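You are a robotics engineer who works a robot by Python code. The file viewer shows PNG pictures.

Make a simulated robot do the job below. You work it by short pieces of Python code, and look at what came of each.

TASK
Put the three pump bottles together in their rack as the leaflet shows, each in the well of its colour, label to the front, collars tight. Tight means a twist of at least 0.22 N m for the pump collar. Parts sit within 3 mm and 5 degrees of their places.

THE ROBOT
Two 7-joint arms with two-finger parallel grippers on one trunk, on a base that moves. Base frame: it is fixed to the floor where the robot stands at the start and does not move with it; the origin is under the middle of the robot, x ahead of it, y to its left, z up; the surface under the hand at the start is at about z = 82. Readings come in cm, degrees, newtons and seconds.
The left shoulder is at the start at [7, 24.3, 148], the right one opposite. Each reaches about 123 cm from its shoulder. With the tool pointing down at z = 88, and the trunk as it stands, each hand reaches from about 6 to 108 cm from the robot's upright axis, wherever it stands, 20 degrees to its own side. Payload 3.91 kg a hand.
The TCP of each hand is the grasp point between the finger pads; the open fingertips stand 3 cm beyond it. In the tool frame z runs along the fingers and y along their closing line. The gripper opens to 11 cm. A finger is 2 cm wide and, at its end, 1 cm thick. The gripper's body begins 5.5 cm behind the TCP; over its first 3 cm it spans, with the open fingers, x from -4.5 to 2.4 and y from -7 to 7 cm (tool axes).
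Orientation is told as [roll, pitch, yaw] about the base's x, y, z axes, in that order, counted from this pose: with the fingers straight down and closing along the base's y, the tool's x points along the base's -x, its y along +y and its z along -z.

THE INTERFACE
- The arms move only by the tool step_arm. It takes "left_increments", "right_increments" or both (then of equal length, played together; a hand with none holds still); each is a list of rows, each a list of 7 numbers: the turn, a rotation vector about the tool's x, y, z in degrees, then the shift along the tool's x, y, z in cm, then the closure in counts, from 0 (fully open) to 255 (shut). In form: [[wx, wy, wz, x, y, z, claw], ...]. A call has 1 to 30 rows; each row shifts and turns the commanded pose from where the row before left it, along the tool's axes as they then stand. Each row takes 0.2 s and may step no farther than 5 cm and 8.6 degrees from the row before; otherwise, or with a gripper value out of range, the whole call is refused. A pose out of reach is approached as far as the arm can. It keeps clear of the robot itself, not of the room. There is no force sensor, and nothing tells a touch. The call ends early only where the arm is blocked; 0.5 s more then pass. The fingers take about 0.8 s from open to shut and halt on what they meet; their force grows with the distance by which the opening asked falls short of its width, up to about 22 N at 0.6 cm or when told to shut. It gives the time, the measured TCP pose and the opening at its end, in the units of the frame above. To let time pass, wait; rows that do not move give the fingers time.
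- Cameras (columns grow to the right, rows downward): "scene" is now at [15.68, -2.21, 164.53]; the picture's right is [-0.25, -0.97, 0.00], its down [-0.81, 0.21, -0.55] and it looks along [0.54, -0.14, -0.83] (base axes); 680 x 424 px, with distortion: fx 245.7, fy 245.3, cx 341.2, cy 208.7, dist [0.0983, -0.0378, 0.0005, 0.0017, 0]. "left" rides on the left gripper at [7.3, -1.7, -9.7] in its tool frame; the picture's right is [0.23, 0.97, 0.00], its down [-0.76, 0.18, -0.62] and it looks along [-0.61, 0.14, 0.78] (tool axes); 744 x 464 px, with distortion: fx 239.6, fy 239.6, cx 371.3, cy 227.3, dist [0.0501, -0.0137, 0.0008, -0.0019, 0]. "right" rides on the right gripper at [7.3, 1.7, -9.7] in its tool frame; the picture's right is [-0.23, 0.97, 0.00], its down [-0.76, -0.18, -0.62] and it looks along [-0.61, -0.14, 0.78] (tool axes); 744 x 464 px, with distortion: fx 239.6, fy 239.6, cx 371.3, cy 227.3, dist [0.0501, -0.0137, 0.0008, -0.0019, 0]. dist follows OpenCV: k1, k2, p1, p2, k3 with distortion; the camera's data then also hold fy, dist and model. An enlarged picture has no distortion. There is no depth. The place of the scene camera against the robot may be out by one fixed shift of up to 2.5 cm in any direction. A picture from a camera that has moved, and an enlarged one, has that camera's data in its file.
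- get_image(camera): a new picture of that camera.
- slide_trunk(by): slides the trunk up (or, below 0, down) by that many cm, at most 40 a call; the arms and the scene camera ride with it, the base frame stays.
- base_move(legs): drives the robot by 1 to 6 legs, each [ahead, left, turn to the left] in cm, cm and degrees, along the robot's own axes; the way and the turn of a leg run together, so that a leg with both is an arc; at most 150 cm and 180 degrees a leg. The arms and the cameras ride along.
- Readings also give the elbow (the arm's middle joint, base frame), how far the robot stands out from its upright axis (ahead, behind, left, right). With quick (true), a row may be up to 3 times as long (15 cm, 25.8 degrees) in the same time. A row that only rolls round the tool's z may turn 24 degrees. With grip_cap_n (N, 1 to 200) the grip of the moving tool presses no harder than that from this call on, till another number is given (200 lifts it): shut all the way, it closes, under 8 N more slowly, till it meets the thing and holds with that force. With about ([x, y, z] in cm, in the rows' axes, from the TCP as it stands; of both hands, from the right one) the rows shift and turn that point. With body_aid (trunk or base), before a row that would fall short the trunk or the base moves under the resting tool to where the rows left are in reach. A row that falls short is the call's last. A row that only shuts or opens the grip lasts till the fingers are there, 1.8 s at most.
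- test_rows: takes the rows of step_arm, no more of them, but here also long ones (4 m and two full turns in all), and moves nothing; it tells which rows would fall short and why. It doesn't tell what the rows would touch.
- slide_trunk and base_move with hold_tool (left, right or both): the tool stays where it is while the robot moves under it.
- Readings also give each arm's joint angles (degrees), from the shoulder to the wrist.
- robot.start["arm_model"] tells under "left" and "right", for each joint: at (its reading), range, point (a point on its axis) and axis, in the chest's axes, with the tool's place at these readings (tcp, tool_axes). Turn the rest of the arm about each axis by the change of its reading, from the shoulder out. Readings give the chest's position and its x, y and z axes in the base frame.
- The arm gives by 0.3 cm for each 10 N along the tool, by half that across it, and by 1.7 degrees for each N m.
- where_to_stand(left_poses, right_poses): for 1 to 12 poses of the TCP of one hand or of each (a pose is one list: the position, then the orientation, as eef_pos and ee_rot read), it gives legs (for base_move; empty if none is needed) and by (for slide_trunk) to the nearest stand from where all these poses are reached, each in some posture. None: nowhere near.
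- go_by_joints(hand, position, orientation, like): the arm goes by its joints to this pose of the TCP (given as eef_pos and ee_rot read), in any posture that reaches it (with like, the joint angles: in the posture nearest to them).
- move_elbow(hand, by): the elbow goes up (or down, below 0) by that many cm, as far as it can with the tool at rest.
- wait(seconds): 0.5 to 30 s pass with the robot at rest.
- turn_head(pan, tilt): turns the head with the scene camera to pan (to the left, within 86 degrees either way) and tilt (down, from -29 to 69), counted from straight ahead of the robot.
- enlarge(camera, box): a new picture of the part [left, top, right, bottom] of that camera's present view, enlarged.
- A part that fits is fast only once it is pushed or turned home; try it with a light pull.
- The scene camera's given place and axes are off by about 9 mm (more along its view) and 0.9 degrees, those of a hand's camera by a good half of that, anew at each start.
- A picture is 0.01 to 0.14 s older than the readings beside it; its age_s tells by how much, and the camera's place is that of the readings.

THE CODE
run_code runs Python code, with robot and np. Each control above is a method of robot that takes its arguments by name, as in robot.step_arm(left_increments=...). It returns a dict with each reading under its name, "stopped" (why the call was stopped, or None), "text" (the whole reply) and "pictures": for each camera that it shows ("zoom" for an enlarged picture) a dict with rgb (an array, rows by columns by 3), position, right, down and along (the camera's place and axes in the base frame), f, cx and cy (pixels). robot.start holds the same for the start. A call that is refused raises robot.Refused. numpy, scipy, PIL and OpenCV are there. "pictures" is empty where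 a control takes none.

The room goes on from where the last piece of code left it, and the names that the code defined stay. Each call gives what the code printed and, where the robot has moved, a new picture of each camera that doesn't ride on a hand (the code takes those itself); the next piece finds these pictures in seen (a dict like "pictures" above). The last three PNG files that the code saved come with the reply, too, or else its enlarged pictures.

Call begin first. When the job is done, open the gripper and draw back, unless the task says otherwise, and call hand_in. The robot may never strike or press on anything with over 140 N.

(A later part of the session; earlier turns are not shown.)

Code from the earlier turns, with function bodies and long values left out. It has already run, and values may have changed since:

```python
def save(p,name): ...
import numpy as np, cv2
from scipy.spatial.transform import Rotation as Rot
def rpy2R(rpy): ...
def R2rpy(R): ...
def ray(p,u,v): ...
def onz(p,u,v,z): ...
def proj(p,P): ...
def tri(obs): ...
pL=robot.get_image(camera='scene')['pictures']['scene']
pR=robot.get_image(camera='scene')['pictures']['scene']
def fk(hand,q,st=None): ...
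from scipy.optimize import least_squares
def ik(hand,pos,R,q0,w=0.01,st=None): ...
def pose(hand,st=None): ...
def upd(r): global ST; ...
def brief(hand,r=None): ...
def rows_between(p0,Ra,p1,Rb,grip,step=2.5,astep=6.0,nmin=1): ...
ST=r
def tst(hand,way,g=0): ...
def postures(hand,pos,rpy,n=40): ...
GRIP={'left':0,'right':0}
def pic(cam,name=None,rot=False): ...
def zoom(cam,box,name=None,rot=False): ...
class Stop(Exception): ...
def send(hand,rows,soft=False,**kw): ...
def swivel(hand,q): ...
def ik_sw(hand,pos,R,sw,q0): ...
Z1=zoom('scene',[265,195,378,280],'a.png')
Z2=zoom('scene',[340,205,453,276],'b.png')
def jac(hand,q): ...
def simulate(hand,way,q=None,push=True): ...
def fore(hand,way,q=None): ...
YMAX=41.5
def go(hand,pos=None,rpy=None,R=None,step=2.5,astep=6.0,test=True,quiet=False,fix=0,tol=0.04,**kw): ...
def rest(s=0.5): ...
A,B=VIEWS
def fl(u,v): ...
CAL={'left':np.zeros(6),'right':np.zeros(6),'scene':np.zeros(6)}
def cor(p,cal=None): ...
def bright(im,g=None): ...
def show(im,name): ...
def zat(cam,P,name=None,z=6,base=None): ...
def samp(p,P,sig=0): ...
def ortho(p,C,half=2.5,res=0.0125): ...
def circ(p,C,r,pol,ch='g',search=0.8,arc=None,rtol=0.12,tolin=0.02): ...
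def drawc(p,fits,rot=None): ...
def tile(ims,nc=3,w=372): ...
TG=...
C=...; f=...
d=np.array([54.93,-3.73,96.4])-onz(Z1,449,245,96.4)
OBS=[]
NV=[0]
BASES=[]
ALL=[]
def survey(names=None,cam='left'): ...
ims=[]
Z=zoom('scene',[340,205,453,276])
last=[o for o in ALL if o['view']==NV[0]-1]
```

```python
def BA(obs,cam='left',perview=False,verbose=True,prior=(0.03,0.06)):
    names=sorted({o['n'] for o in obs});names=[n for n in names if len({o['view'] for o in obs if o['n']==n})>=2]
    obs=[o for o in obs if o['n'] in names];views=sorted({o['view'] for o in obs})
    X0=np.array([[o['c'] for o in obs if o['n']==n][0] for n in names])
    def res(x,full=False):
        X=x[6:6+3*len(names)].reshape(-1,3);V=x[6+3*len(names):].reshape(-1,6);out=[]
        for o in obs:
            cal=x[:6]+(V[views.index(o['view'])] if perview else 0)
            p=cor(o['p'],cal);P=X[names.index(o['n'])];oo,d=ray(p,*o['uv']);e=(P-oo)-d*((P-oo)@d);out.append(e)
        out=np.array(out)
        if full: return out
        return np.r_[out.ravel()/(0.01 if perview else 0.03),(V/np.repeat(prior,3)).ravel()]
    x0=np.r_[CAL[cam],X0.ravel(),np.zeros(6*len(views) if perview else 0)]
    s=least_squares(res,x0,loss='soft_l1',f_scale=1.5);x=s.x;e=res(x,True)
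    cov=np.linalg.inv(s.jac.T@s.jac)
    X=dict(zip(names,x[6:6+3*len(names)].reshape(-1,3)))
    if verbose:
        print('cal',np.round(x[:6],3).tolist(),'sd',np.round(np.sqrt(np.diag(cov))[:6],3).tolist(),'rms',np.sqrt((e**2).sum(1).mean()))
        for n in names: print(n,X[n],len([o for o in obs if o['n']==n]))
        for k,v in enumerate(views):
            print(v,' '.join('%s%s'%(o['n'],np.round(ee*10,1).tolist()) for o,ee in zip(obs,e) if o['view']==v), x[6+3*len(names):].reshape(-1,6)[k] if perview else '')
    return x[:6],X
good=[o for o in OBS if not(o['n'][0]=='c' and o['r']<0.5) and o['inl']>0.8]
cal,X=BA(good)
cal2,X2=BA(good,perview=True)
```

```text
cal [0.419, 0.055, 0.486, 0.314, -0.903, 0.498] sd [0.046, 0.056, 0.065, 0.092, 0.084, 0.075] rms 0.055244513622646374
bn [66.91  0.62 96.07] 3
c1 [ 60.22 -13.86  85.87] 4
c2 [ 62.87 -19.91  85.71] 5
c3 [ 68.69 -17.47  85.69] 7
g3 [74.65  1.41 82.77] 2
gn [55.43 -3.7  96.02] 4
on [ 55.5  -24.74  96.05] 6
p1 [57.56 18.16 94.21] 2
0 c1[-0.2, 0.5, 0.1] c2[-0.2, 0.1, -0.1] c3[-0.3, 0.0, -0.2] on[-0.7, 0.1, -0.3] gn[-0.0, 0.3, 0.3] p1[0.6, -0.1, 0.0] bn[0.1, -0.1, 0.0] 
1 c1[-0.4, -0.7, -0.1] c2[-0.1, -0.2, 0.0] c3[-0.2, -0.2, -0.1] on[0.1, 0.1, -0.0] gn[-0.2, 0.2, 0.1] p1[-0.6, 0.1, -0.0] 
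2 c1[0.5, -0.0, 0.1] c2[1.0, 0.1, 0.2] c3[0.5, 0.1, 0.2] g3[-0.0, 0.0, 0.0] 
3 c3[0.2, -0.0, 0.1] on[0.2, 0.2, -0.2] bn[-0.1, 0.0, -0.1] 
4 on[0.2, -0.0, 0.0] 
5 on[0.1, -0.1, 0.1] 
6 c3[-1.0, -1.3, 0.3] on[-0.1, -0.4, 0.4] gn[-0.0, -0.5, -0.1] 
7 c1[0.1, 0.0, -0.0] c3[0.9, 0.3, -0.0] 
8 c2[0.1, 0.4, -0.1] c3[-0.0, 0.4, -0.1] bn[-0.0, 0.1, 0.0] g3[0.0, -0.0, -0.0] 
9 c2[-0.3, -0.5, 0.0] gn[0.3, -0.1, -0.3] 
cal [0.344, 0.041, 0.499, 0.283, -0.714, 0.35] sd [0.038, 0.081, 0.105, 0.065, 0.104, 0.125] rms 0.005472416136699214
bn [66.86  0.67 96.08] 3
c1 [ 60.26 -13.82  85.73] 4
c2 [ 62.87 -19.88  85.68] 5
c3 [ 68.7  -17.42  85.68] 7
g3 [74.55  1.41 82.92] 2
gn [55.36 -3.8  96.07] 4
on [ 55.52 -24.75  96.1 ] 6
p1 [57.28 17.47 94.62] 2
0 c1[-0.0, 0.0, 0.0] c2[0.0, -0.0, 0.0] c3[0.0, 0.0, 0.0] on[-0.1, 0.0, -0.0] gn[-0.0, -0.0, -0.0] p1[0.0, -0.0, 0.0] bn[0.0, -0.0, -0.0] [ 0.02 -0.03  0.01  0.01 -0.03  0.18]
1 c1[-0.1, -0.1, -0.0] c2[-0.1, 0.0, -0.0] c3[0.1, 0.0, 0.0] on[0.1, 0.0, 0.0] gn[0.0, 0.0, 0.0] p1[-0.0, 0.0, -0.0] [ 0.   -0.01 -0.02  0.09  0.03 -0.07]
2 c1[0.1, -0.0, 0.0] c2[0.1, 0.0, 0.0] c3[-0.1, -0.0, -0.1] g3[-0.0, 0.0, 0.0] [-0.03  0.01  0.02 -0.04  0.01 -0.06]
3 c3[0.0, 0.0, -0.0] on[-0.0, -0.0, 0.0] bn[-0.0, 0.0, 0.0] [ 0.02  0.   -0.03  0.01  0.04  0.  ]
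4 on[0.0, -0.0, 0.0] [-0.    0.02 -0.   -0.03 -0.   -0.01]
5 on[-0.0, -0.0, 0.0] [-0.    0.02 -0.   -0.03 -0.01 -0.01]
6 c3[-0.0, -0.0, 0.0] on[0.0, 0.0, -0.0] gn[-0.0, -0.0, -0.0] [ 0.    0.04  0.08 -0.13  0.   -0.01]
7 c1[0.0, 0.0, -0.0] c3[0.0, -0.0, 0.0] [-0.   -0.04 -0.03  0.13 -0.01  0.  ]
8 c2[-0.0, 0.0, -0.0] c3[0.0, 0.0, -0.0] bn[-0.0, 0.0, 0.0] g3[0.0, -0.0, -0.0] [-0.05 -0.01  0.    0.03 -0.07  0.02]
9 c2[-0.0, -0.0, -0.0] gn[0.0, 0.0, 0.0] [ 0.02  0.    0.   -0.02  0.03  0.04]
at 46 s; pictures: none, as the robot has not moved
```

```python
CAL['left']=cal2
for uv in [(155,47),(150,10),(100,0),(176,32)]:
    o,d=ray(pR,*uv); print('R',uv,d,o+d*(-57-o[1])/d[1])
for uv in [(0,50),(120,20),(0,25),(0,0)]:
    o,d=ray(pR,*uv); print('R',uv,d,o+d*(70-o[0])/d[0])
for uv in [(585,48),(550,0),(640,25),(600,5)]:
    o,d=ray(pL,*uv); print('L',uv,d,o+d*(52-o[1])/d[1],o+d*(70-o[0])/d[0])
B=BASES[-1]; Rt=rpy2R(B['st']['left_ee_rot']); print(Rt.T@(B['position']-B['st']['left_eef_pos']), Rt.T@B['along'],Rt.T@B['right'])
for B in BASES[:6]:
    Rt=rpy2R(B['st']['left_ee_rot']); print(np.round(Rt.T@(B['position']-B['st']['left_eef_pos']),3).tolist(), np.round(Rt.T@B['along'],4).tolist())
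# leaflet corners
S0=robot.start['pictures']['scene']; Lp=p_left0 if 'p_left0' in globals() else None
print(onz(S0,201,214,82),onz(S0,310,196,82))
for uv in [(295,121),(178,137)]:
    o,d=ray(S0,*uv); print([o+d*(x-o[0])/d[0] for x in (85,90,95)])
```

```text
R (155, 47) [ 0.87 -0.46 -0.2 ] [102.13 -57.   145.62]
R (150, 10) [ 0.86 -0.49 -0.12] [ 96.71 -57.   154.48]
R (100, 0) [ 0.91 -0.4  -0.1 ] [119.96 -57.   155.06]
R (176, 32) [ 0.84 -0.52 -0.17] [ 89.22 -57.   150.67]
R (0, 50) [ 0.97 -0.18 -0.15] [ 70.   -19.78 157.28]
R (120, 20) [ 0.9  -0.42 -0.14] [ 70.   -36.35 157.56]
R (0, 25) [ 0.97 -0.2  -0.11] [ 70.   -21.23 160.12]
R (0, 0) [ 0.97 -0.22 -0.05] [ 70.   -22.25 163.34]
L (585, 48) [ 0.92  0.35 -0.19] [124.16  52.   143.05] [ 70.    31.43 154.36]
L (550, 0) [ 0.88  0.47 -0.1 ] [ 92.54  52.   156.95] [ 70.    40.07 159.61]
L (640, 25) [ 0.95  0.28 -0.13] [156.88  52.   146.3 ] [ 70.    26.46 158.39]
L (600, 5) [ 0.92  0.37 -0.11] [118.54  52.   154.25] [ 70.    32.59 159.82]
[ 7.26 -1.66 -9.92] [-0.61  0.14  0.78] [0.23 0.97 0.  ]
[7.395, -1.788, -9.974] [-0.6051, 0.1419, 0.7833]
[7.328, -1.746, -9.885] [-0.6065, 0.1399, 0.7827]
[7.387, -1.624, -9.84] [-0.6084, 0.1402, 0.7811]
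[7.24, -1.85, -9.815] [-0.6087, 0.143, 0.7804]
[7.406, -1.753, -9.749] [-0.6068, 0.1415, 0.7823]
[7.395, -1.744, -9.759] [-0.6058, 0.1409, 0.7831]
[79.99 37.06 82.  ] [78.28 -5.23 82.  ]
[array([ 85.  ,  -4.97, 113.6 ]), array([ 90.  ,  -5.17, 109.93]), array([ 95.  ,  -5.37, 106.26])]
[array([ 85.  ,  29.39, 113.71]), array([ 90.  ,  31.67, 110.04]), array([ 95.  ,  33.95, 106.37])]
at 46 s; pictures: none, as the robot has not moved
```

```python
for i in range(4):
    r=robot.get_image(camera='left');p=r['pictures']['left']
    print({k:v for k,v in r.items() if k in('t','left_eef_pos','left_ee_rot')},p['position'].tolist(),p['along'].tolist(),p['age_s'])
    r=rest(); print(r['t'],r['left_eef_pos'],r['left_ee_rot'])
print(r.keys())
print(robot.get_image(camera='left')['text'])
```

```text
{} [67.54, -22.17, 113.61] [-0.6053, -0.1512, -0.7815] 0.031
46.1 [60.3, -23.92, 103.7] [-0.1, -0.1, -178.7]
{} [67.54, -22.12, 113.62] [-0.6051, -0.1515, -0.7816] 0.044
46.6 [60.3, -23.92, 103.71] [-0.1, -0.1, -178.8]
{} [67.54, -22.13, 113.62] [-0.6051, -0.1514, -0.7817] 0.023
47.1 [60.3, -23.92, 103.7] [-0.1, -0.1, -178.8]
{} [67.54, -22.13, 113.62] [-0.6051, -0.1514, -0.7817] 0.035
47.7 [60.3, -23.92, 103.7] [-0.1, -0.1, -178.8]
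dict_keys(['stopped', 'text', 't', 'left_eef_pos', 'left_ee_rot', 'left_finger_gap', 'left_joint angles', 'left_elbow', 'right_eef_pos', 'right_ee_rot', 'right_finger_gap', 'right_joint angles', 'right_elbow', 'trunk travel left (down, up)', 'robot x, y, heading', 'stands out', 'chest position', 'chest axes', 'head pan, tilt', 'pictures'])
taken
at 48 s; pictures: scene
```

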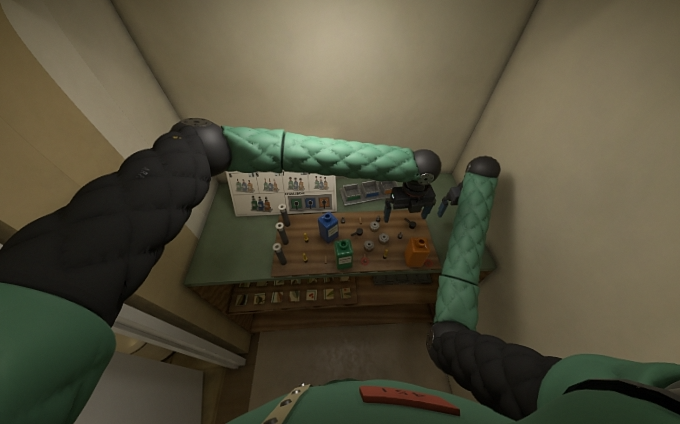

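```python
for n in X2:
    TG[n]=(list(X2[n]),)+TG[n][1:]
TG['p1']=([57.0,17.4,95.1],0.55,1,'g'); TG['p2']=([65,16.8,95.1],0.55,1,'g'); TG['p3']=([72.8,16.8,95.1],0.55,1,'g')
B=pic('left'); on2=onz(cor(B),*fl(2*(875-600)*744/1200,2*(557-374)*464/748),96.1); print(on2)
del TG['on']; TG['on2']=(list(on2),0.85,1,'g')
ims=[]
for pos,rpy in [((60,-24,104),(0,0,-179)),((58,-12,108),(0,35,-170)),((62,-8,105),(0,10,-150)),((62,-14,112),(0,0,-120)),((62,-16,105),(0,25,-90)),((62,-10,105),(0,-15,-60)),((58,-20,105),(0,20,-30)),((60,-22,105),(0,-20,0))]:
    try:
        go('left',pos,rpy,astep=8); ims.append(bright(survey()['rgb'][::-1,::-1]))
    except Stop as e:
        print('skip',pos,rpy,e)
        if 'blocked' in str(e): break
show(tile(ims,3,420),'a.png')
```

```text
[ 53.76 -28.61  96.1 ]
left t 48.3 pos [59.92, -24.09, 104.14] rot [-0.1, -0.1, -178.7] gap 11.0 elb [59.26, 25.38, 133.25] q [74.6, 5.1, -100.3, 96.7, 72.7, -80.6, -84.4] 
c2(62.97,-19.98 r0.514 i1.00) gn(55.42,-3.92 r0.847 i1.00) on2(54.10,-28.95 r0.844 i0.98)
left t 51.0 pos [58.17, -11.9, 108.01] rot [0.1, 34.9, -170.2] gap 11.0 elb [59.86, 32.42, 139.02] q [82.1, 12.2, -111.5, 118.8, 41.1, -93.0, -56.0] 
c1(60.34,-13.98 r0.505 i1.00) c2(62.92,-20.02 r0.505 i1.00) c3(68.74,-17.58 r0.506 i1.00) gn(55.45,-4.03 r0.853 i0.72) p1(57.43,16.82 r0.560 i1.00) p2(65.50,16.50 r0.559 i1.00) bn(66.89,0.47 r0.844 i1.00) g3(74.56,1.20 r1.356 i1.00)
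left t 53.7 pos [61.77, -8.0, 105.09] rot [0.1, 10.3, -150.0] gap 11.0 elb [56.92, 39.48, 134.53] q [75.8, 20.2, -101.6, 110.6, 62.3, -85.3, -55.4] 
c3(68.60,-17.45 r0.507 i0.90) bn(66.80,0.62 r0.865 i0.86)
left t 55.5 pos [62.11, -13.86, 111.96] rot [-0.2, -0.1, -119.8] gap 11.0 elb [57.85, 36.29, 133.26] q [74.0, 16.8, -91.0, 106.8, 73.3, -88.9, -29.5] 
c3(68.54,-17.63 r0.504 i0.89) gn(55.25,-4.03 r0.861 i0.74) on2(53.83,-29.02 r0.846 i0.90)
left t 57.4 pos [62.2, -16.09, 104.98] rot [0.4, 24.9, -89.8] gap 11.0 elb [59.85, 24.63, 134.58] q [76.8, 4.5, -103.0, 94.1, 75.8, -101.9, 2.9] 
c1(60.24,-13.70 r0.505 i1.00) c3(68.63,-17.27 r0.497 i0.83) g3(74.40,1.46 r1.354 i1.00)
skip (62, -10, 105) (0, -15, -60) elbow forecast 43.8206256461487 24.426886038284014
left t 59.9 pos [57.85, -20.06, 105.02] rot [0.0, 20.2, -29.8] gap 11.0 elb [58.15, 26.14, 130.46] q [71.5, 6.1, -96.0, 93.3, 87.9, -93.8, 59.0] 
c1(60.29,-13.73 r0.508 i1.00) c3(68.72,-17.30 r0.505 i1.00) gn(55.36,-3.79 r0.844 i1.00) bn(66.83,0.75 r0.842 i1.00) g3(74.53,1.49 r1.368 i0.83)
left t 62.2 pos [59.95, -21.85, 104.92] rot [0.2, -20.1, 0.1] gap 11.0 elb [58.59, 27.19, 131.19] q [73.1, 7.0, -101.3, 105.2, 49.9, -86.6, 103.4] 
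c1(60.40,-13.87 r0.512 i1.00) c2(63.01,-19.92 r0.513 i1.00) c3(68.85,-17.46 r0.512 i1.00) gn(55.48,-3.87 r0.842 i1.00) bn(66.98,0.63 r0.833 i0.80)
at 63 s; pictures: scene, a.png
```

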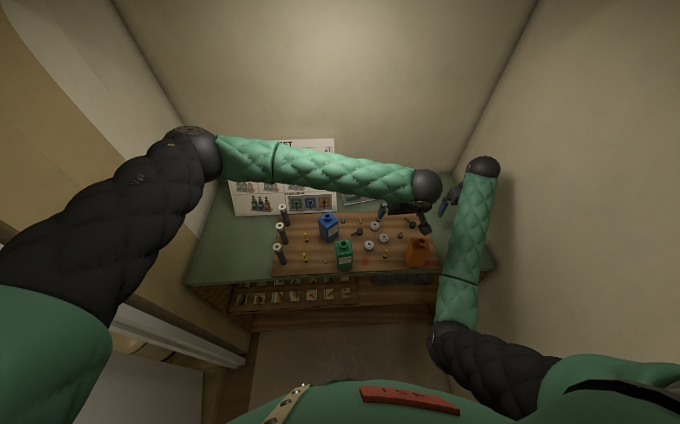

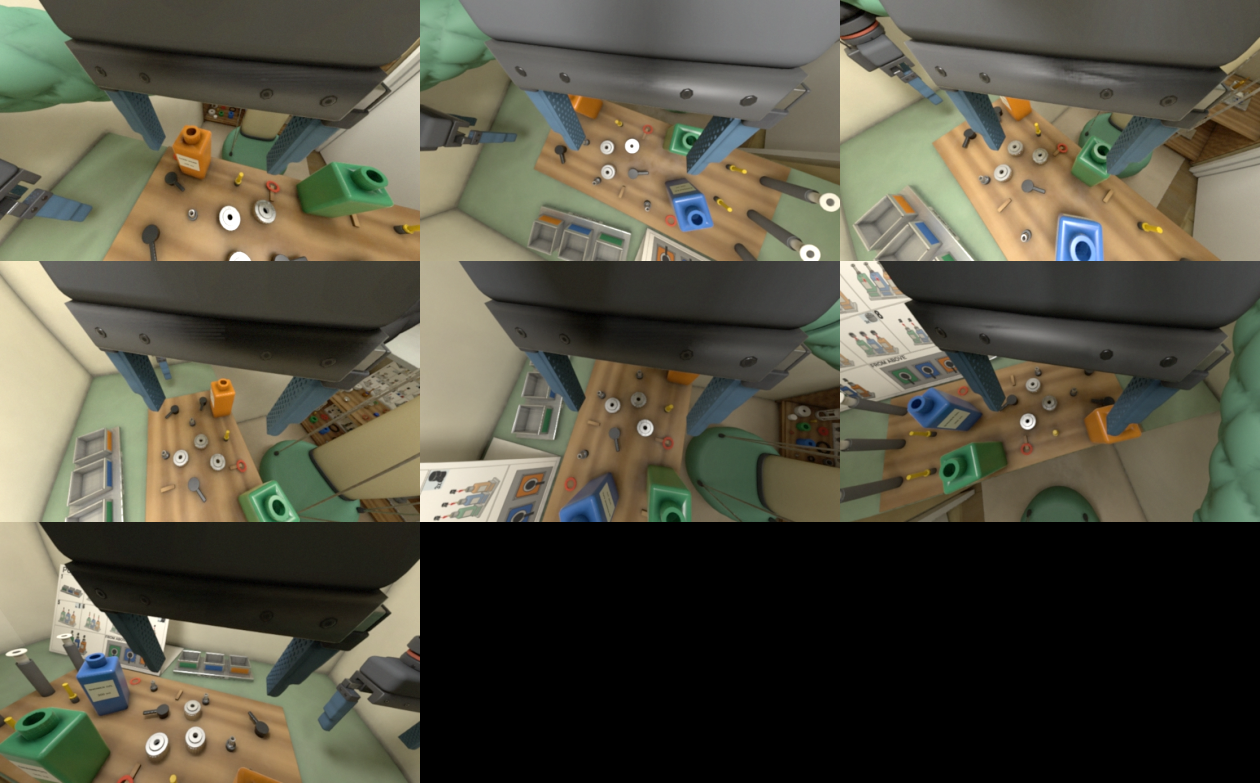

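```python
def nomR(p):
    Rn=np.stack([p['right'],p['down'],p['along']],1);U,_,Vt=np.linalg.svd(Rn);return U@Vt
M=[];Rm=[]
for B in BASES:
    Rt=rpy2R(B['st']['left_ee_rot']); M.append(Rt.T@(B['position']-B['st']['left_eef_pos'])); Rm.append(Rt.T@nomR(B))
M=np.array(M); Rmean=Rot.from_matrix(Rm).mean()
for B,m,rr in zip(BASES,M,Rm): print(B['st']['left_eef_pos'],B['st']['left_ee_rot'],m,np.degrees((Rmean.inv()*Rot.from_matrix(rr)).as_rotvec()))
print(M.mean(0),M.std(0))
MNT={'left':(M.mean(0),Rmean.as_matrix())}
def blend(p,w):
    t,Rm_=MNT[p['cam']];pos,Rt=pose(p['cam'],p['st']);q=dict(p)
    q['position']=(1-w)*np.array(p['position'])+w*(pos+Rt@t)
    R=Rot.from_matrix([nomR(p),Rt@Rm_]).mean([1-w+1e-9,w+1e-9]).as_matrix();q['right'],q['down'],q['along']=R.T;return q
good=[o for o in OBS if not(o['n'][0]=='c' and o['r']<0.49) and o['inl']>0.8]
for w in [0,0.5,1]:
    print('w',w); import io,contextlib
    s=io.StringIO()
    with contextlib.redirect_stdout(s): BA([dict(o,p=blend(o['p'],w)) for o in good])
    print(s.getvalue().split('\n')[0])
```

```text
[55.0, -26.14, 106.91] [0.3, 0.2, 0.0] [ 7.39 -1.79 -9.97] [ 0.12  0.02 -0.18]
[57.97, -11.93, 105.07] [0.2, -0.3, 0.0] [ 7.33 -1.75 -9.88] [ 0.05 -0.11  0.05]
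[59.94, -14.18, 105.01] [0.1, 0.1, 50.0] [ 7.39 -1.62 -9.84] [-0.09 -0.12 -0.01]
[61.98, -13.85, 103.91] [0.0, 0.2, -45.2] [ 7.24 -1.85 -9.81] [-0.16  0.04 -0.01]
[60.09, -12.1, 105.22] [0.2, -0.1, -89.9] [ 7.41 -1.75 -9.75] [ 0.01 -0.02 -0.04]
[60.09, -12.1, 105.21] [0.1, -0.2, -89.7] [ 7.4  -1.74 -9.76] [ 0.08 -0.04  0.17]
[61.97, -13.98, 104.87] [0.0, -0.1, -135.3] [ 7.44 -1.79 -9.9 ] [0.1  0.   0.06]
[62.03, -14.98, 105.01] [-0.1, -0.1, -179.0] [ 7.09 -1.65 -9.74] [ 0.11  0.13 -0.12]
[63.7, -15.05, 104.05] [0.1, 25.2, -179.0] [ 7.29 -1.65 -9.78] [-0.03  0.11 -0.1 ]
[60.3, -23.96, 103.7] [-0.1, -0.1, -178.8] [ 7.26 -1.66 -9.92] [ 0.02 -0.12  0.04]
[59.94, -24.08, 104.13] [-0.1, -0.1, -178.7] [ 7.38 -1.63 -9.77] [ 0.   -0.05  0.08]
[58.17, -11.94, 108.0] [0.1, 34.9, -170.3] [ 7.14 -1.62 -9.87] [0.03 0.16 0.18]
[61.77, -8.05, 105.07] [0.1, 10.3, -150.0] [ 7.29 -1.73 -9.82] [-0.12 -0.01 -0.02]
[62.11, -13.85, 111.95] [-0.1, -0.1, -119.9] [ 7.18 -1.66 -9.79] [-0.24 -0.11  0.04]
[62.21, -16.1, 104.98] [0.2, 24.7, -90.0] [ 7.22 -1.82 -9.62] [ 0.21  0.03 -0.01]
[57.9, -20.03, 105.07] [0.0, 20.2, -30.1] [ 7.39 -1.78 -9.72] [-0.11  0.17 -0.12]
[59.96, -21.81, 104.92] [0.2, -20.1, 0.0] [ 7.31 -1.9  -9.9 ] [ 0.02 -0.07 -0.01]
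[ 7.3  -1.73 -9.81] [0.1  0.08 0.09]
w 0
cal [0.407, 0.192, 0.333, 0.373, -0.878, 0.454] sd [0.025, 0.035, 0.03, 0.058, 0.044, 0.049] rms 0.07649309522560173
w 0.5
cal [0.335, 0.126, 0.39, 0.304, -0.696, 0.299] sd [0.024, 0.033, 0.027, 0.055, 0.041, 0.044] rms 0.046329445119842105
w 1
cal [0.277, 0.021, 0.44, 0.197, -0.536, 0.134] sd [0.024, 0.034, 0.028, 0.059, 0.04, 0.045] rms 0.0602308101950603
at 63 s; pictures: none, as the robot has not moved
```

```python
gb=[dict(o,p=blend(o['p'],0.5)) for o in good]
cal3,X3=BA(gb,perview=True,prior=(0.045,0.055))
CAL['left']=cal3
_cor0=cor
lib8=r'''
def cor(p,cal=None):
    if p.get('cor'): return p
    if p['cam'] in MNT and not p.get('bl'): p=blend(p,0.5)
    return _cor0(p,cal)
_blend0=blend
def blend(p,w):
    q=_blend0(p,w);q['bl']=True;return q
'''
exec(lib8)
go('left',[74,-17,100],[0,0,0],astep=8); rest(); B=pic('left'); show(bright(B['rgb'][::-1,::-1]),'a.png')
RK1=zat('left',[85,-18,85],'b.png',z=2.2)
```

```text
cal [0.277, 0.099, 0.405, 0.274, -0.577, 0.308] sd [0.022, 0.041, 0.069, 0.039, 0.058, 0.097] rms 0.004274118286287525
bn [66.82  0.64 96.24] 6
c1 [ 60.28 -13.82  85.91] 8
c2 [ 62.88 -19.85  85.89] 8
c3 [ 68.68 -17.4   85.89] 13
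g3 [74.49  1.38 83.08] 5
gn [55.36 -3.88 96.23] 7
on [ 55.56 -24.74  96.25] 6
on2 [ 54.02 -28.83  96.19] 2
p1 [57.3  17.67 94.64] 3
p2 [65.58 17.41 94.6 ] 2
0 c1[-0.0, 0.0, 0.0] c2[0.0, 0.0, 0.0] c3[0.0, 0.0, 0.0] on[-0.1, 0.0, -0.0] gn[-0.0, -0.0, -0.0] p1[0.0, -0.0, -0.0] bn[0.0, -0.0, 0.0] [ 0.04 -0.02  0.02 -0.02 -0.04  0.06]
1 c1[-0.0, -0.0, -0.0] c2[-0.1, -0.0, -0.0] c3[0.1, -0.0, 0.0] on[0.1, 0.0, 0.0] gn[-0.0, -0.0, -0.0] p1[-0.0, 0.0, 0.0] p2[0.0, -0.0, -0.0] [-0.04 -0.01 -0.03  0.03  0.02 -0.03]
2 c1[0.0, -0.0, -0.0] c2[0.1, 0.0, 0.0] c3[-0.1, 0.0, -0.0] g3[-0.0, 0.0, 0.0] [-0.02  0.02  0.05 -0.04  0.01 -0.02]
3 c3[0.0, -0.0, 0.0] on[0.0, -0.0, 0.0] bn[-0.0, 0.0, -0.0] [-0.    0.05  0.   -0.05  0.01 -0.03]
4 on[0.0, 0.0, -0.0] [ 0.01  0.    0.   -0.    0.01 -0.  ]
5 on[0.0, 0.0, -0.0] [ 0.01 -0.01  0.    0.01  0.    0.  ]
6 c3[-0.0, 0.0, -0.0] on[-0.0, -0.0, 0.0] gn[0.0, -0.0, -0.0] [ 0.01  0.05  0.06 -0.04  0.01 -0.02]
7 c1[0.1, -0.0, -0.0] c3[-0.1, 0.0, -0.0] [ 0.02 -0.04  0.04  0.01  0.01  0.01]
8 c2[0.0, 0.0, -0.0] c3[0.0, 0.0, -0.0] bn[0.0, 0.0, 0.0] g3[-0.0, -0.0, -0.0] [-0.03 -0.04  0.01  0.01  0.01 -0.03]
9 c2[0.0, -0.0, -0.0] gn[-0.0, 0.0, 0.0] [ 0.03  0.04 -0.01 -0.02  0.01 -0.  ]
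10 c2[-0.1, 0.0, 0.0] gn[0.0, -0.0, -0.0] on2[-0.0, -0.0, 0.0] [-0.07 -0.01  0.04 -0.03 -0.03  0.03]
11 c1[-0.1, -0.0, -0.0] c2[0.0, -0.0, 0.0] c3[0.0, 0.0, -0.0] p1[-0.0, -0.0, -0.0] p2[-0.0, 0.0, 0.0] bn[0.0, -0.0, 0.0] g3[0.1, 0.0, 0.0] [-0.03  0.03 -0.06  0.01 -0.05  0.  ]
12 c3[0.0, -0.0, 0.0] bn[-0.0, 0.0, -0.0] [ 0.03 -0.01 -0.01  0.02  0.04 -0.01]
13 c3[0.0, 0.0, 0.0] on2[0.0, 0.0, -0.0] [ 0.05 -0.04 -0.01  0.04  0.04  0.01]
14 c1[-0.0, 0.0, 0.0] c3[-0.0, -0.0, -0.0] g3[0.0, 0.0, 0.0] [-0.01  0.02 -0.03 -0.    0.    0.04]
15 c1[0.0, 0.0, 0.0] c3[0.0, -0.0, 0.0] gn[-0.0, 0.0, 0.0] bn[-0.0, -0.0, -0.0] g3[-0.0, -0.0, -0.0] [-0.02 -0.02 -0.02  0.03 -0.06 -0.03]
16 c1[0.0, 0.0, 0.0] c2[-0.0, -0.0, -0.0] c3[-0.0, -0.0, -0.0] gn[0.0, 0.0, 0.0] [ 0.    0.01 -0.04  0.03 -0.01  0.03]
left t 64.5 pos [73.99, -17.22, 99.97] rot [-0.3, 0.0, -0.2] gap 11.0 elb [58.01, 29.95, 129.56] q [70.3, 9.8, -94.8, 83.4, 70.9, -79.5, 76.1]
at 65 s; pictures: scene, a.png, b.png
```

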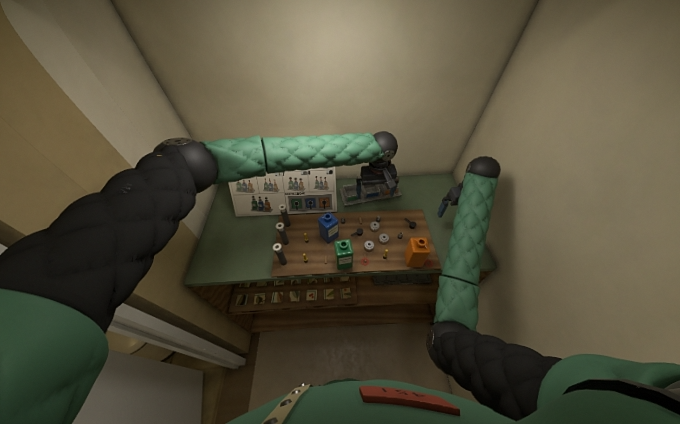

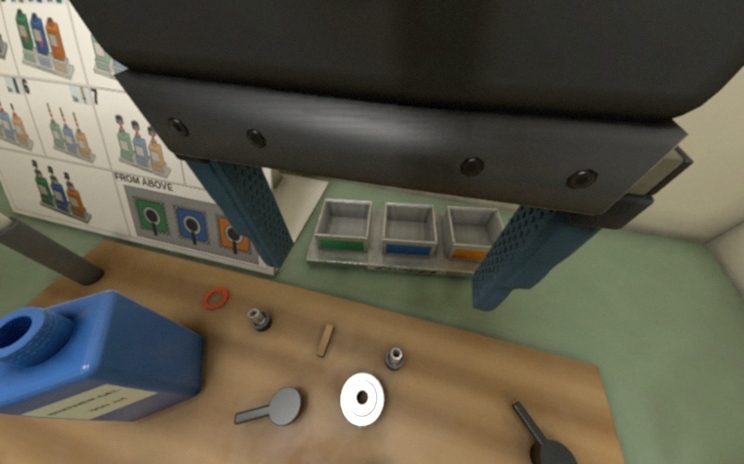

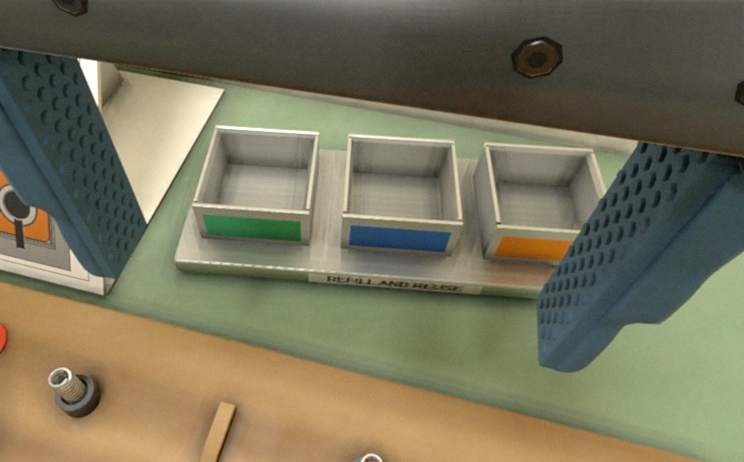

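```python
RKB1=B
go('left',[84,-19,101],[0,0,8],astep=8); rest(); RKB2=pic('left'); RK2=zat('left',[85,-18.5,85],'a.png',z=1.9)
go('left',[82,-19,103],[0,0,75],astep=8); rest(); RKB3=pic('left'); RK3=zat('left',[85,-18.5,85],'b.png',z=1.7); show(bright(RKB3['rgb'][::-1,::-1]),'c.png')
```

```text
left t 66.4 pos [84.03, -18.94, 100.9] rot [0.2, 0.0, 8.2] gap 11.0 elb [58.62, 23.66, 130.93] q [71.7, 3.5, -92.6, 66.0, 74.0, -79.1, 72.6] 
left t 69.0 pos [81.9, -18.96, 103.14] rot [0.0, -0.4, 75.1] gap 11.0 elb [58.31, 25.23, 129.25] q [69.9, 5.0, -87.6, 71.1, 70.2, -84.1, 141.7]
at 70 s; pictures: scene, a.png, b.png, c.png
```

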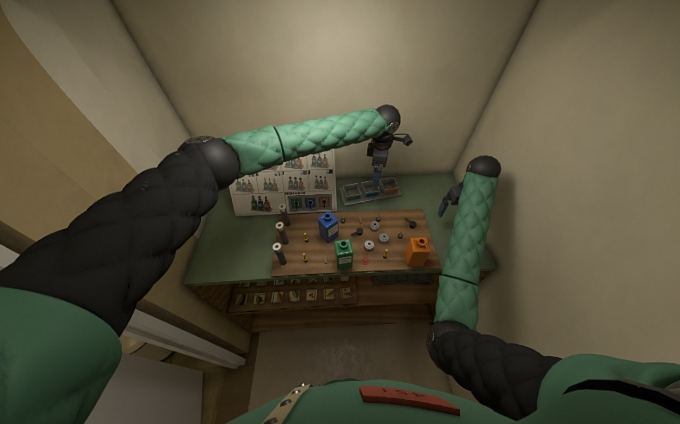

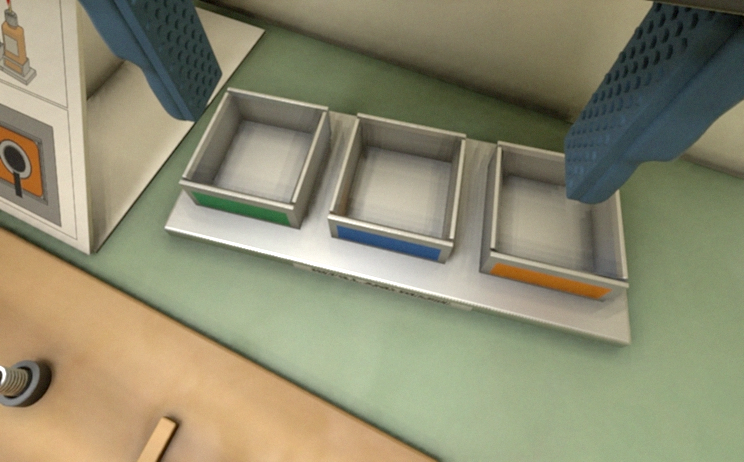

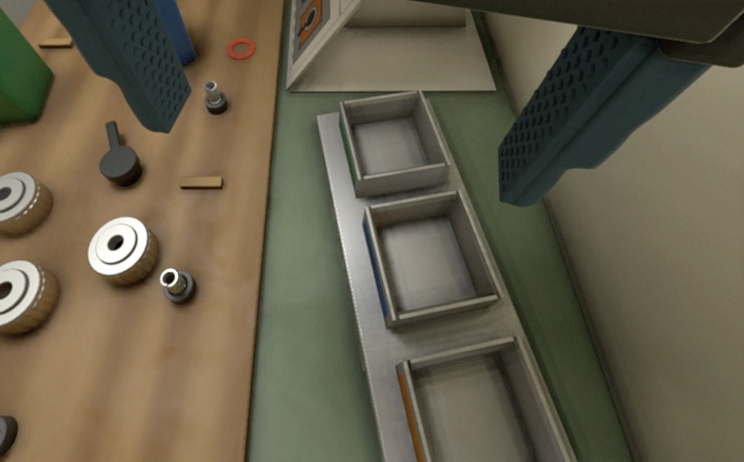

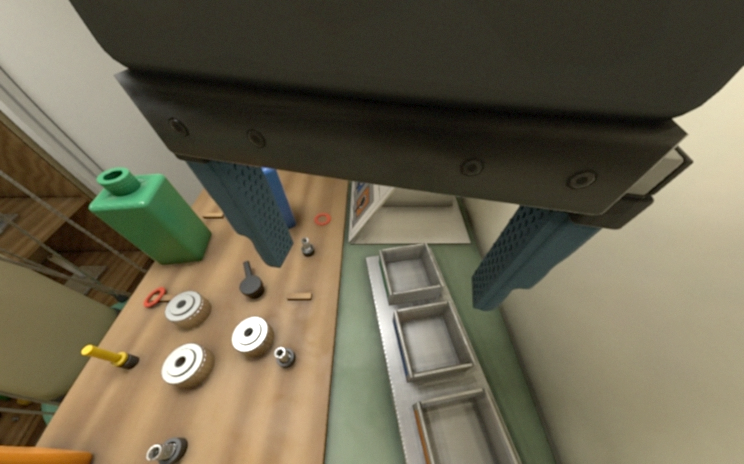

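```python
def fp(p,u,v):
    H,W=p['rgb'].shape[:2]; return (cor(p),W-1-u,H-1-v)
cs=dict(gBL=[(RK1,216,127),(RK2,227,88),(RK3,421,91)],gBR=[(RK1,319,132),(RK2,329,107),(RK3,449,165)],gFL=[(RK1,193,206),(RK2,180,183),(RK3,339,103)],
 bFR=[(RK1,463,225),(RK2,453,246),(RK3,386,327)],bBL=[(RK1,348,135),(RK2,357,113),(RK3,459,191)],oBL=[(RK1,484,143),(RK2,497,141),(RK3,516,337)],
 plateFL=[(RK1,175,262),(RK2,165,227),(RK3,317,116)],lfF=[(RK1,105,294),(RK2,91,254),(RK3,287,91)],lfB=[(RK1,224,89),(RK2,265,29),(RK3,496,91)])
for n,o in cs.items(): print(n,*tri([fp(*a) for a in o]))
for a in [(RK3,545,205),(RK3,632,455),(RK3,505,80),(RK2,400,65),(RK2,720,170)]: print('wall',onz(*fp(*a),82))
o,d=ray(*fp(RK3,360,0)); print('leaflet edge',o+d*(-4.5-o[1])/d[1])
def grid(im,C,half,res,step=1.0):
    im=bright(im).copy()
    for x in np.arange(np.ceil((C[0]-half)/step)*step,C[0]+half,step):
        i=int(round((C[0]+half-x)/res)); im[i:i+1,::4]=(255,255,0); cv2.putText(im,'%g'%round(x,1),(0,i-1),0,0.35,(255,0,0))
    for y in np.arange(np.ceil((C[1]-half)/step)*step,C[1]+half,step):
        j=int(round((C[1]+half-y)/res)); im[::4,j:j+1]=(255,255,0); cv2.putText(im,'%g'%round(y,1),(j+1,10),0,0.35,(255,0,0))
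    return im
```

```text
gBL [89.78 -6.93 86.46] [0.07 0.03 0.04]
gBR [ 90.48 -13.52  86.78] [0.05 0.12 0.07]
gFL [83.3  -7.95 86.65] [0.04 0.09 0.07]
bFR [ 85.03 -22.67  86.95] [0.09 0.23 0.26]
bBL [ 90.78 -15.28  86.62] [0.04 0.1  0.06]
oBL [ 91.79 -23.54  86.76] [0.02 0.11 0.09]
plateFL [81.6  -6.78 83.15] [0.07 0.1  0.09]
lfF [78.97 -3.45 82.51] [0.01 0.04 0.03]
lfB [97.98 -4.2  82.44] [0.04 0.1  0.07]
wall [ 98.62 -14.75  82.  ]
wall [ 98.14 -28.85  82.  ]
wall [99.37 -2.65 82.  ]
wall [ 98.79 -15.57  82.  ]
wall [ 97.94 -38.17  82.  ]
leaflet edge [84.72 -4.5  93.88]
at 70 s; pictures: none, as the robot has not moved
```

```python
def ortho2(p,C,yaw,hx,hy,res):
    p=cor(p);a=np.radians(yaw);ex=np.array([np.cos(a),np.sin(a),0]);ey=np.array([-np.sin(a),np.cos(a),0])
    X,Y=np.meshgrid(-np.arange(-hx,hx+res/2,res),-np.arange(-hy,hy+res/2,res),indexing='ij')
    return samp(p,np.array(C)+X[...,None]*ex+Y[...,None]*ey)
def rackview(p,C,yaw,sp=8.4,ho=3.3,hi=3.0,res=0.022):
    hx,hy=4.2,12.6
    im=bright(ortho2(p,C,yaw,hx,hy,res)).copy()
    for k in(-1,0,1):
        for h in(ho,hi):
            for t in np.arange(-h,h+.01,0.25):
                for x,y in[(t,h),(t,-h),(h,t),(-h,t)]:
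                    im[int(round((hx-x)/res)),int(round((hy-y-k*sp)/res))]=(255,0,0)
    return im
RC=np.array([87.9,-19.0,86.7]);RY=7.0
show(np.vstack([rackview(p,RC,RY) for p in(RK1,RK2,RK3)]),'a.png')
```

```text
at 70 s; pictures: a.png
```

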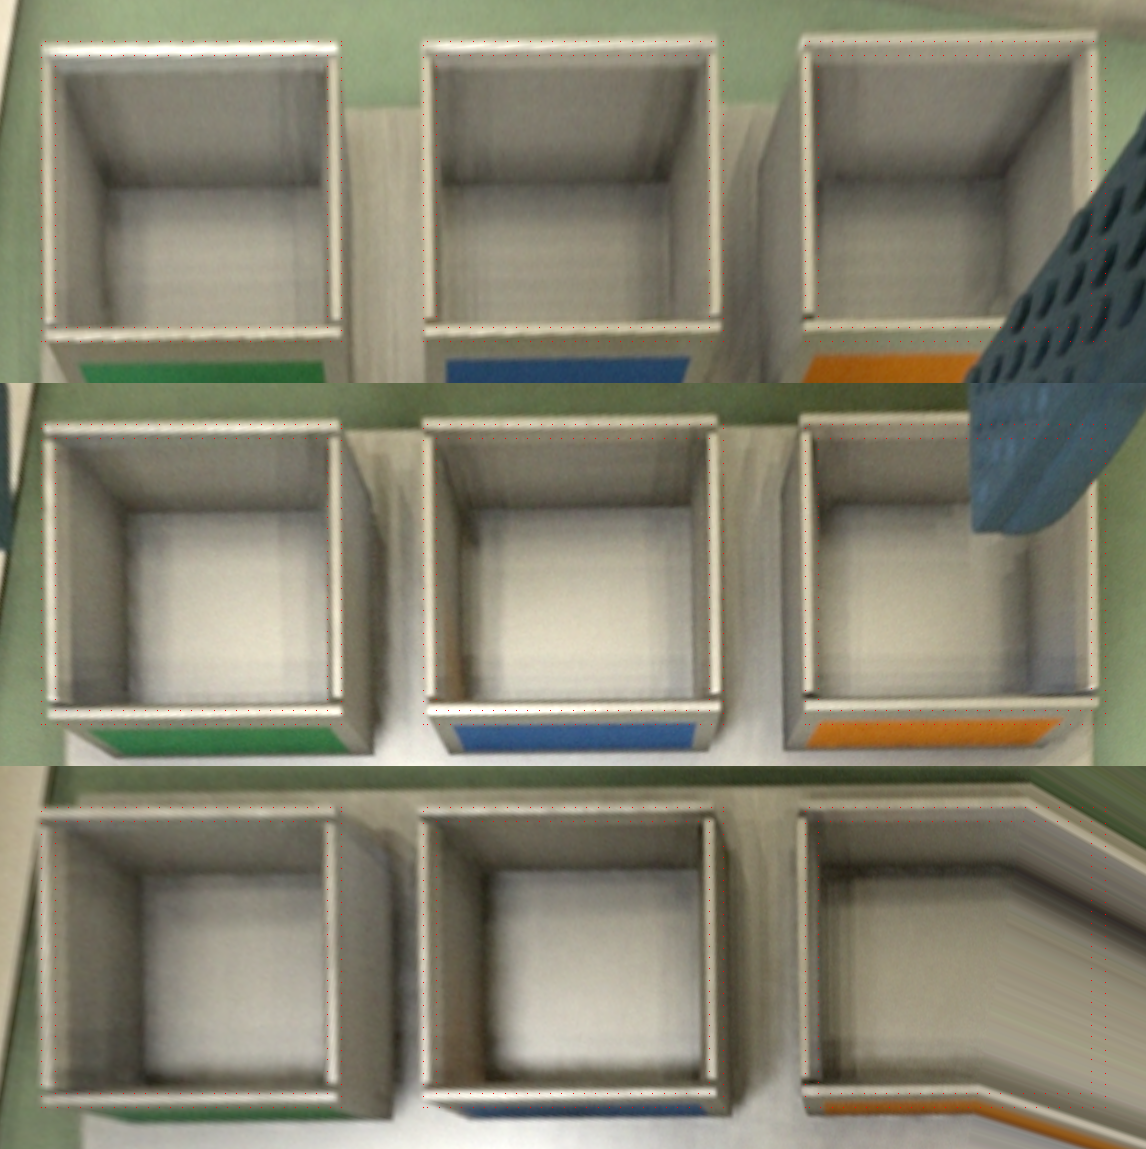

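```python
RC=np.array([88.04,-18.93,86.7]);RY=7.8;SP=8.33
def well(k):  # k=1 green, 0 blue, -1 orange
    a=np.radians(RY);return RC[:2]+k*SP*np.array([-np.sin(a),np.cos(a)])
print([well(k) for k in(1,0,-1)])
go('left',[72,-22,104],[0,0,82],astep=8); rest()
G1=zat('scene',[72,-22,112],None,z=4.0)
go('left',[72,-22,104],[0,0,-20],astep=8); rest()
G2=zat('scene',[72,-22,112],None,z=4.0)
show(np.hstack([bright(G1['rgb']),bright(G2['rgb'])]),'a.png')
go('left',[70,-22,104],[0,0,-80],astep=8); rest()
GB=pic('left'); G3=zat('left',[68,-47,99],'b.png',z=2.5)
```

```text
[array([ 86.91, -10.68]), array([ 88.04, -18.93]), array([ 89.17, -27.18])]
left t 71.0 pos [72.02, -22.07, 103.87] rot [0.2, -0.1, 82.2] gap 11.0 elb [57.25, 26.07, 127.61] q [67.7, 5.9, -88.1, 83.6, 67.6, -87.0, 160.2] 
left t 74.6 pos [71.99, -22.03, 104.26] rot [-0.1, -0.1, -19.8] gap 11.0 elb [58.91, 25.97, 132.75] q [74.2, 5.9, -96.3, 84.1, 74.5, -80.3, 60.6] 
left t 77.1 pos [69.96, -21.91, 103.81] rot [-0.1, 0.0, -80.0] gap 11.0 elb [59.64, 25.78, 135.45] q [77.5, 5.8, -101.0, 86.6, 77.6, -77.0, 3.4]
at 78 s; pictures: scene, a.png, b.png
```

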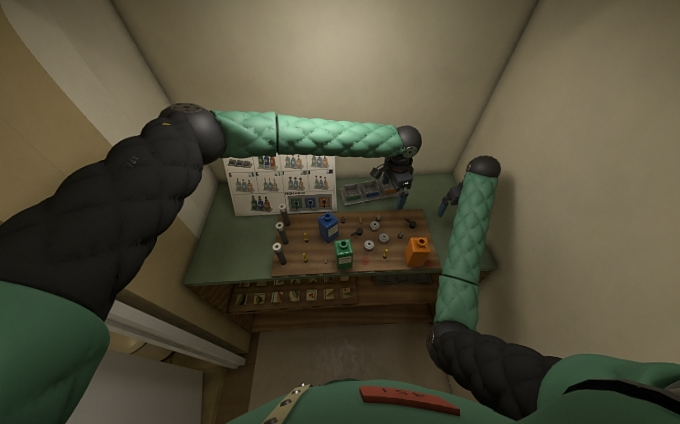

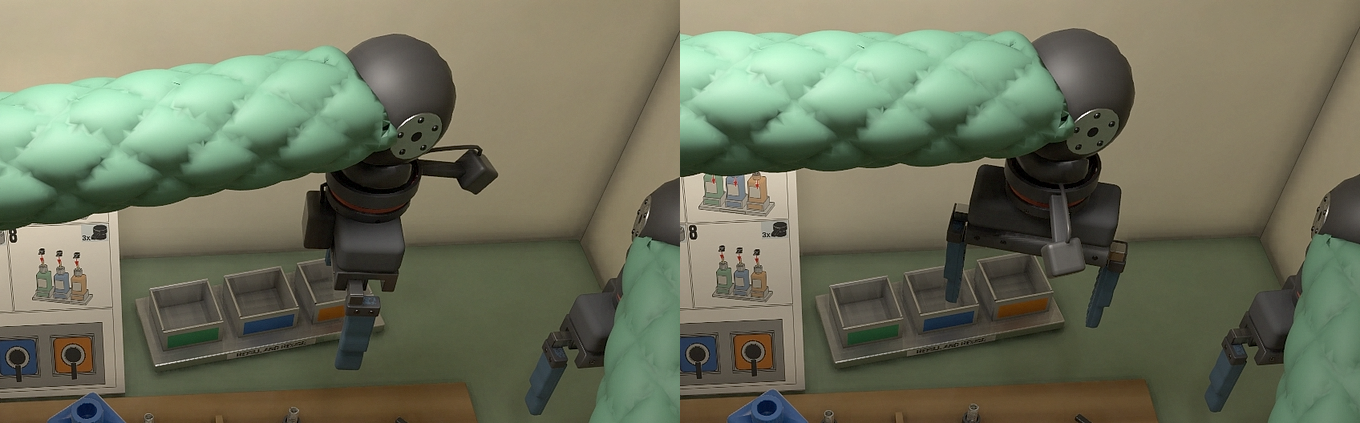

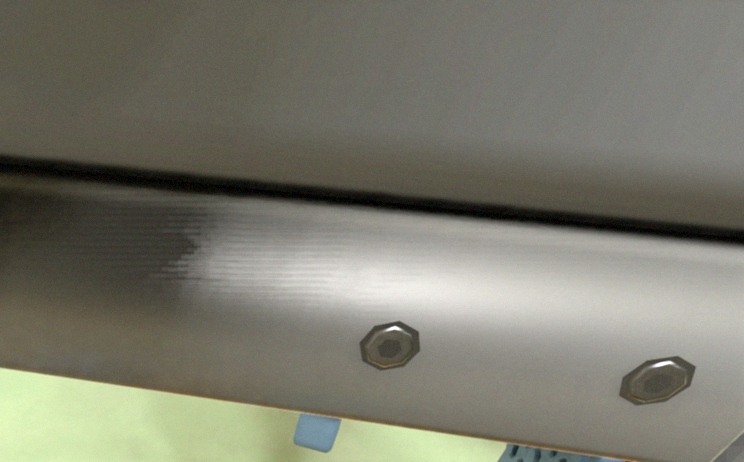

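```python
lib9=r'''
def goe(hand,pos=None,rpy=None,R=None,**kw):
    """go, lowering the elbow first where the forecast comes near the wall"""
    p0,Ra=pose(hand);p1=p0 if pos is None else np.array(pos,float)
    Rb=R if R is not None else (Ra if rpy is None else rpy2R(rpy))
    for attempt in range(3):
        Q,E=simulate(hand,[(p1,Rb)])
        if E[:,1].max()<=max(YMAX-0.3,E[0,1]+.1): break
        q=np.array(ST[hand+'_joint angles'],float);t,Rq,P=fk(hand,q);sw=swivel(hand,q);found=None
        for s in np.arange(sw+3,-3,3):
            q=ik_sw(hand,t,Rq,s,q);e=fk(hand,q)[2][3]
            if abs(q[5])>114 or e[1]>max(YMAX,P[3][1]+.1): break
            Q,E=simulate(hand,[(p1,Rb)],q)
            if E[1:,1].max()<=YMAX-1.2: found=e[2]-P[3][2];break
        if found is None: raise Stop('no elbow place found')
        upd(robot.move_elbow(hand=hand,by=float(found)))
        if ST['stopped']: raise Stop(ST['stopped'])
        print('  elbow lowered by %.1f'%found,ST[hand+'_elbow'])
    return go(hand,p1,R=Rb,**kw)
def grip(hand,c,cap=None,n=1):
    GRIP[hand]=int(c);kw={} if cap is None else dict(grip_cap_n=cap)
    r=send(hand,[[0,0,0,0,0,0,int(c)]]*n,**kw);return r[hand+'_finger_gap']
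def gap2c(g): return int(round(255*(1-g/11.0)))
def up(hand,dz,step=1.0,**kw):
    p,R=pose(hand);return go(hand,p+[0,0,dz],R=R,step=step,**kw)
'''
open('lib9.py','w').write(lib9); exec(lib9)
goe('left',[55.4,-3.9,103],[0,0,-90],astep=8); rest(); B=pic('left'); show(bright(B['rgb'][::-1,::-1]),'a.png')
p=zat('left',[55.4,-3.9,95],None,z=3.5); f=circ(p,[55.36,-3.88,96.24],0.85,1); print(f['c'],f['r'],f['inl'])
C=np.r_[f['c'][:2],94.0]
show(grid(ortho(p,C,4,0.0125),C,4,0.0125),'b.png')
```

```text
Traceback (most recent call last):
  File "code36", line 29, in <module>
    goe('left',[55.4,-3.9,103],[0,0,-90],astep=8); rest(); B=pic('left'); show(bright(B['rgb'][::-1,::-1]),'a.png')
    ~~~^^^^^^^^^^^^^^^^^^^^^^^^^^^^^^^^^^^^^^^^^^
Stop: no elbow place found
at 78 s; pictures: none, as the robot has not moved
```

```python
goe('left',[55.4,-10,102],[0,0,-90],astep=8); rest(); B=pic('left'); show(bright(B['rgb'][::-1,::-1]),'a.png')
p=zat('left',[55.4,-3.9,95],None,z=3); 
if p is not None:
    f=circ(p,[55.36,-3.88,96.24],0.85,1); print(f['c'],f['r'],f['inl'])
    C=np.r_[f['c'][:2],94.0]
    show(grid(ortho(p,C,4,0.0125),C,4,0.0125),'b.png')
```

```text
left t 79.7 pos [55.56, -10.22, 102.15] rot [-0.1, -0.2, -90.2] gap 11.0 elb [57.66, 38.22, 134.81] q [76.6, 18.7, -106.6, 112.3, 69.3, -75.9, 7.9] 
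[55.37 -3.91 96.24] 0.8461226336231624 0.7222222222222222
at 80 s; pictures: scene, a.png, b.png
```

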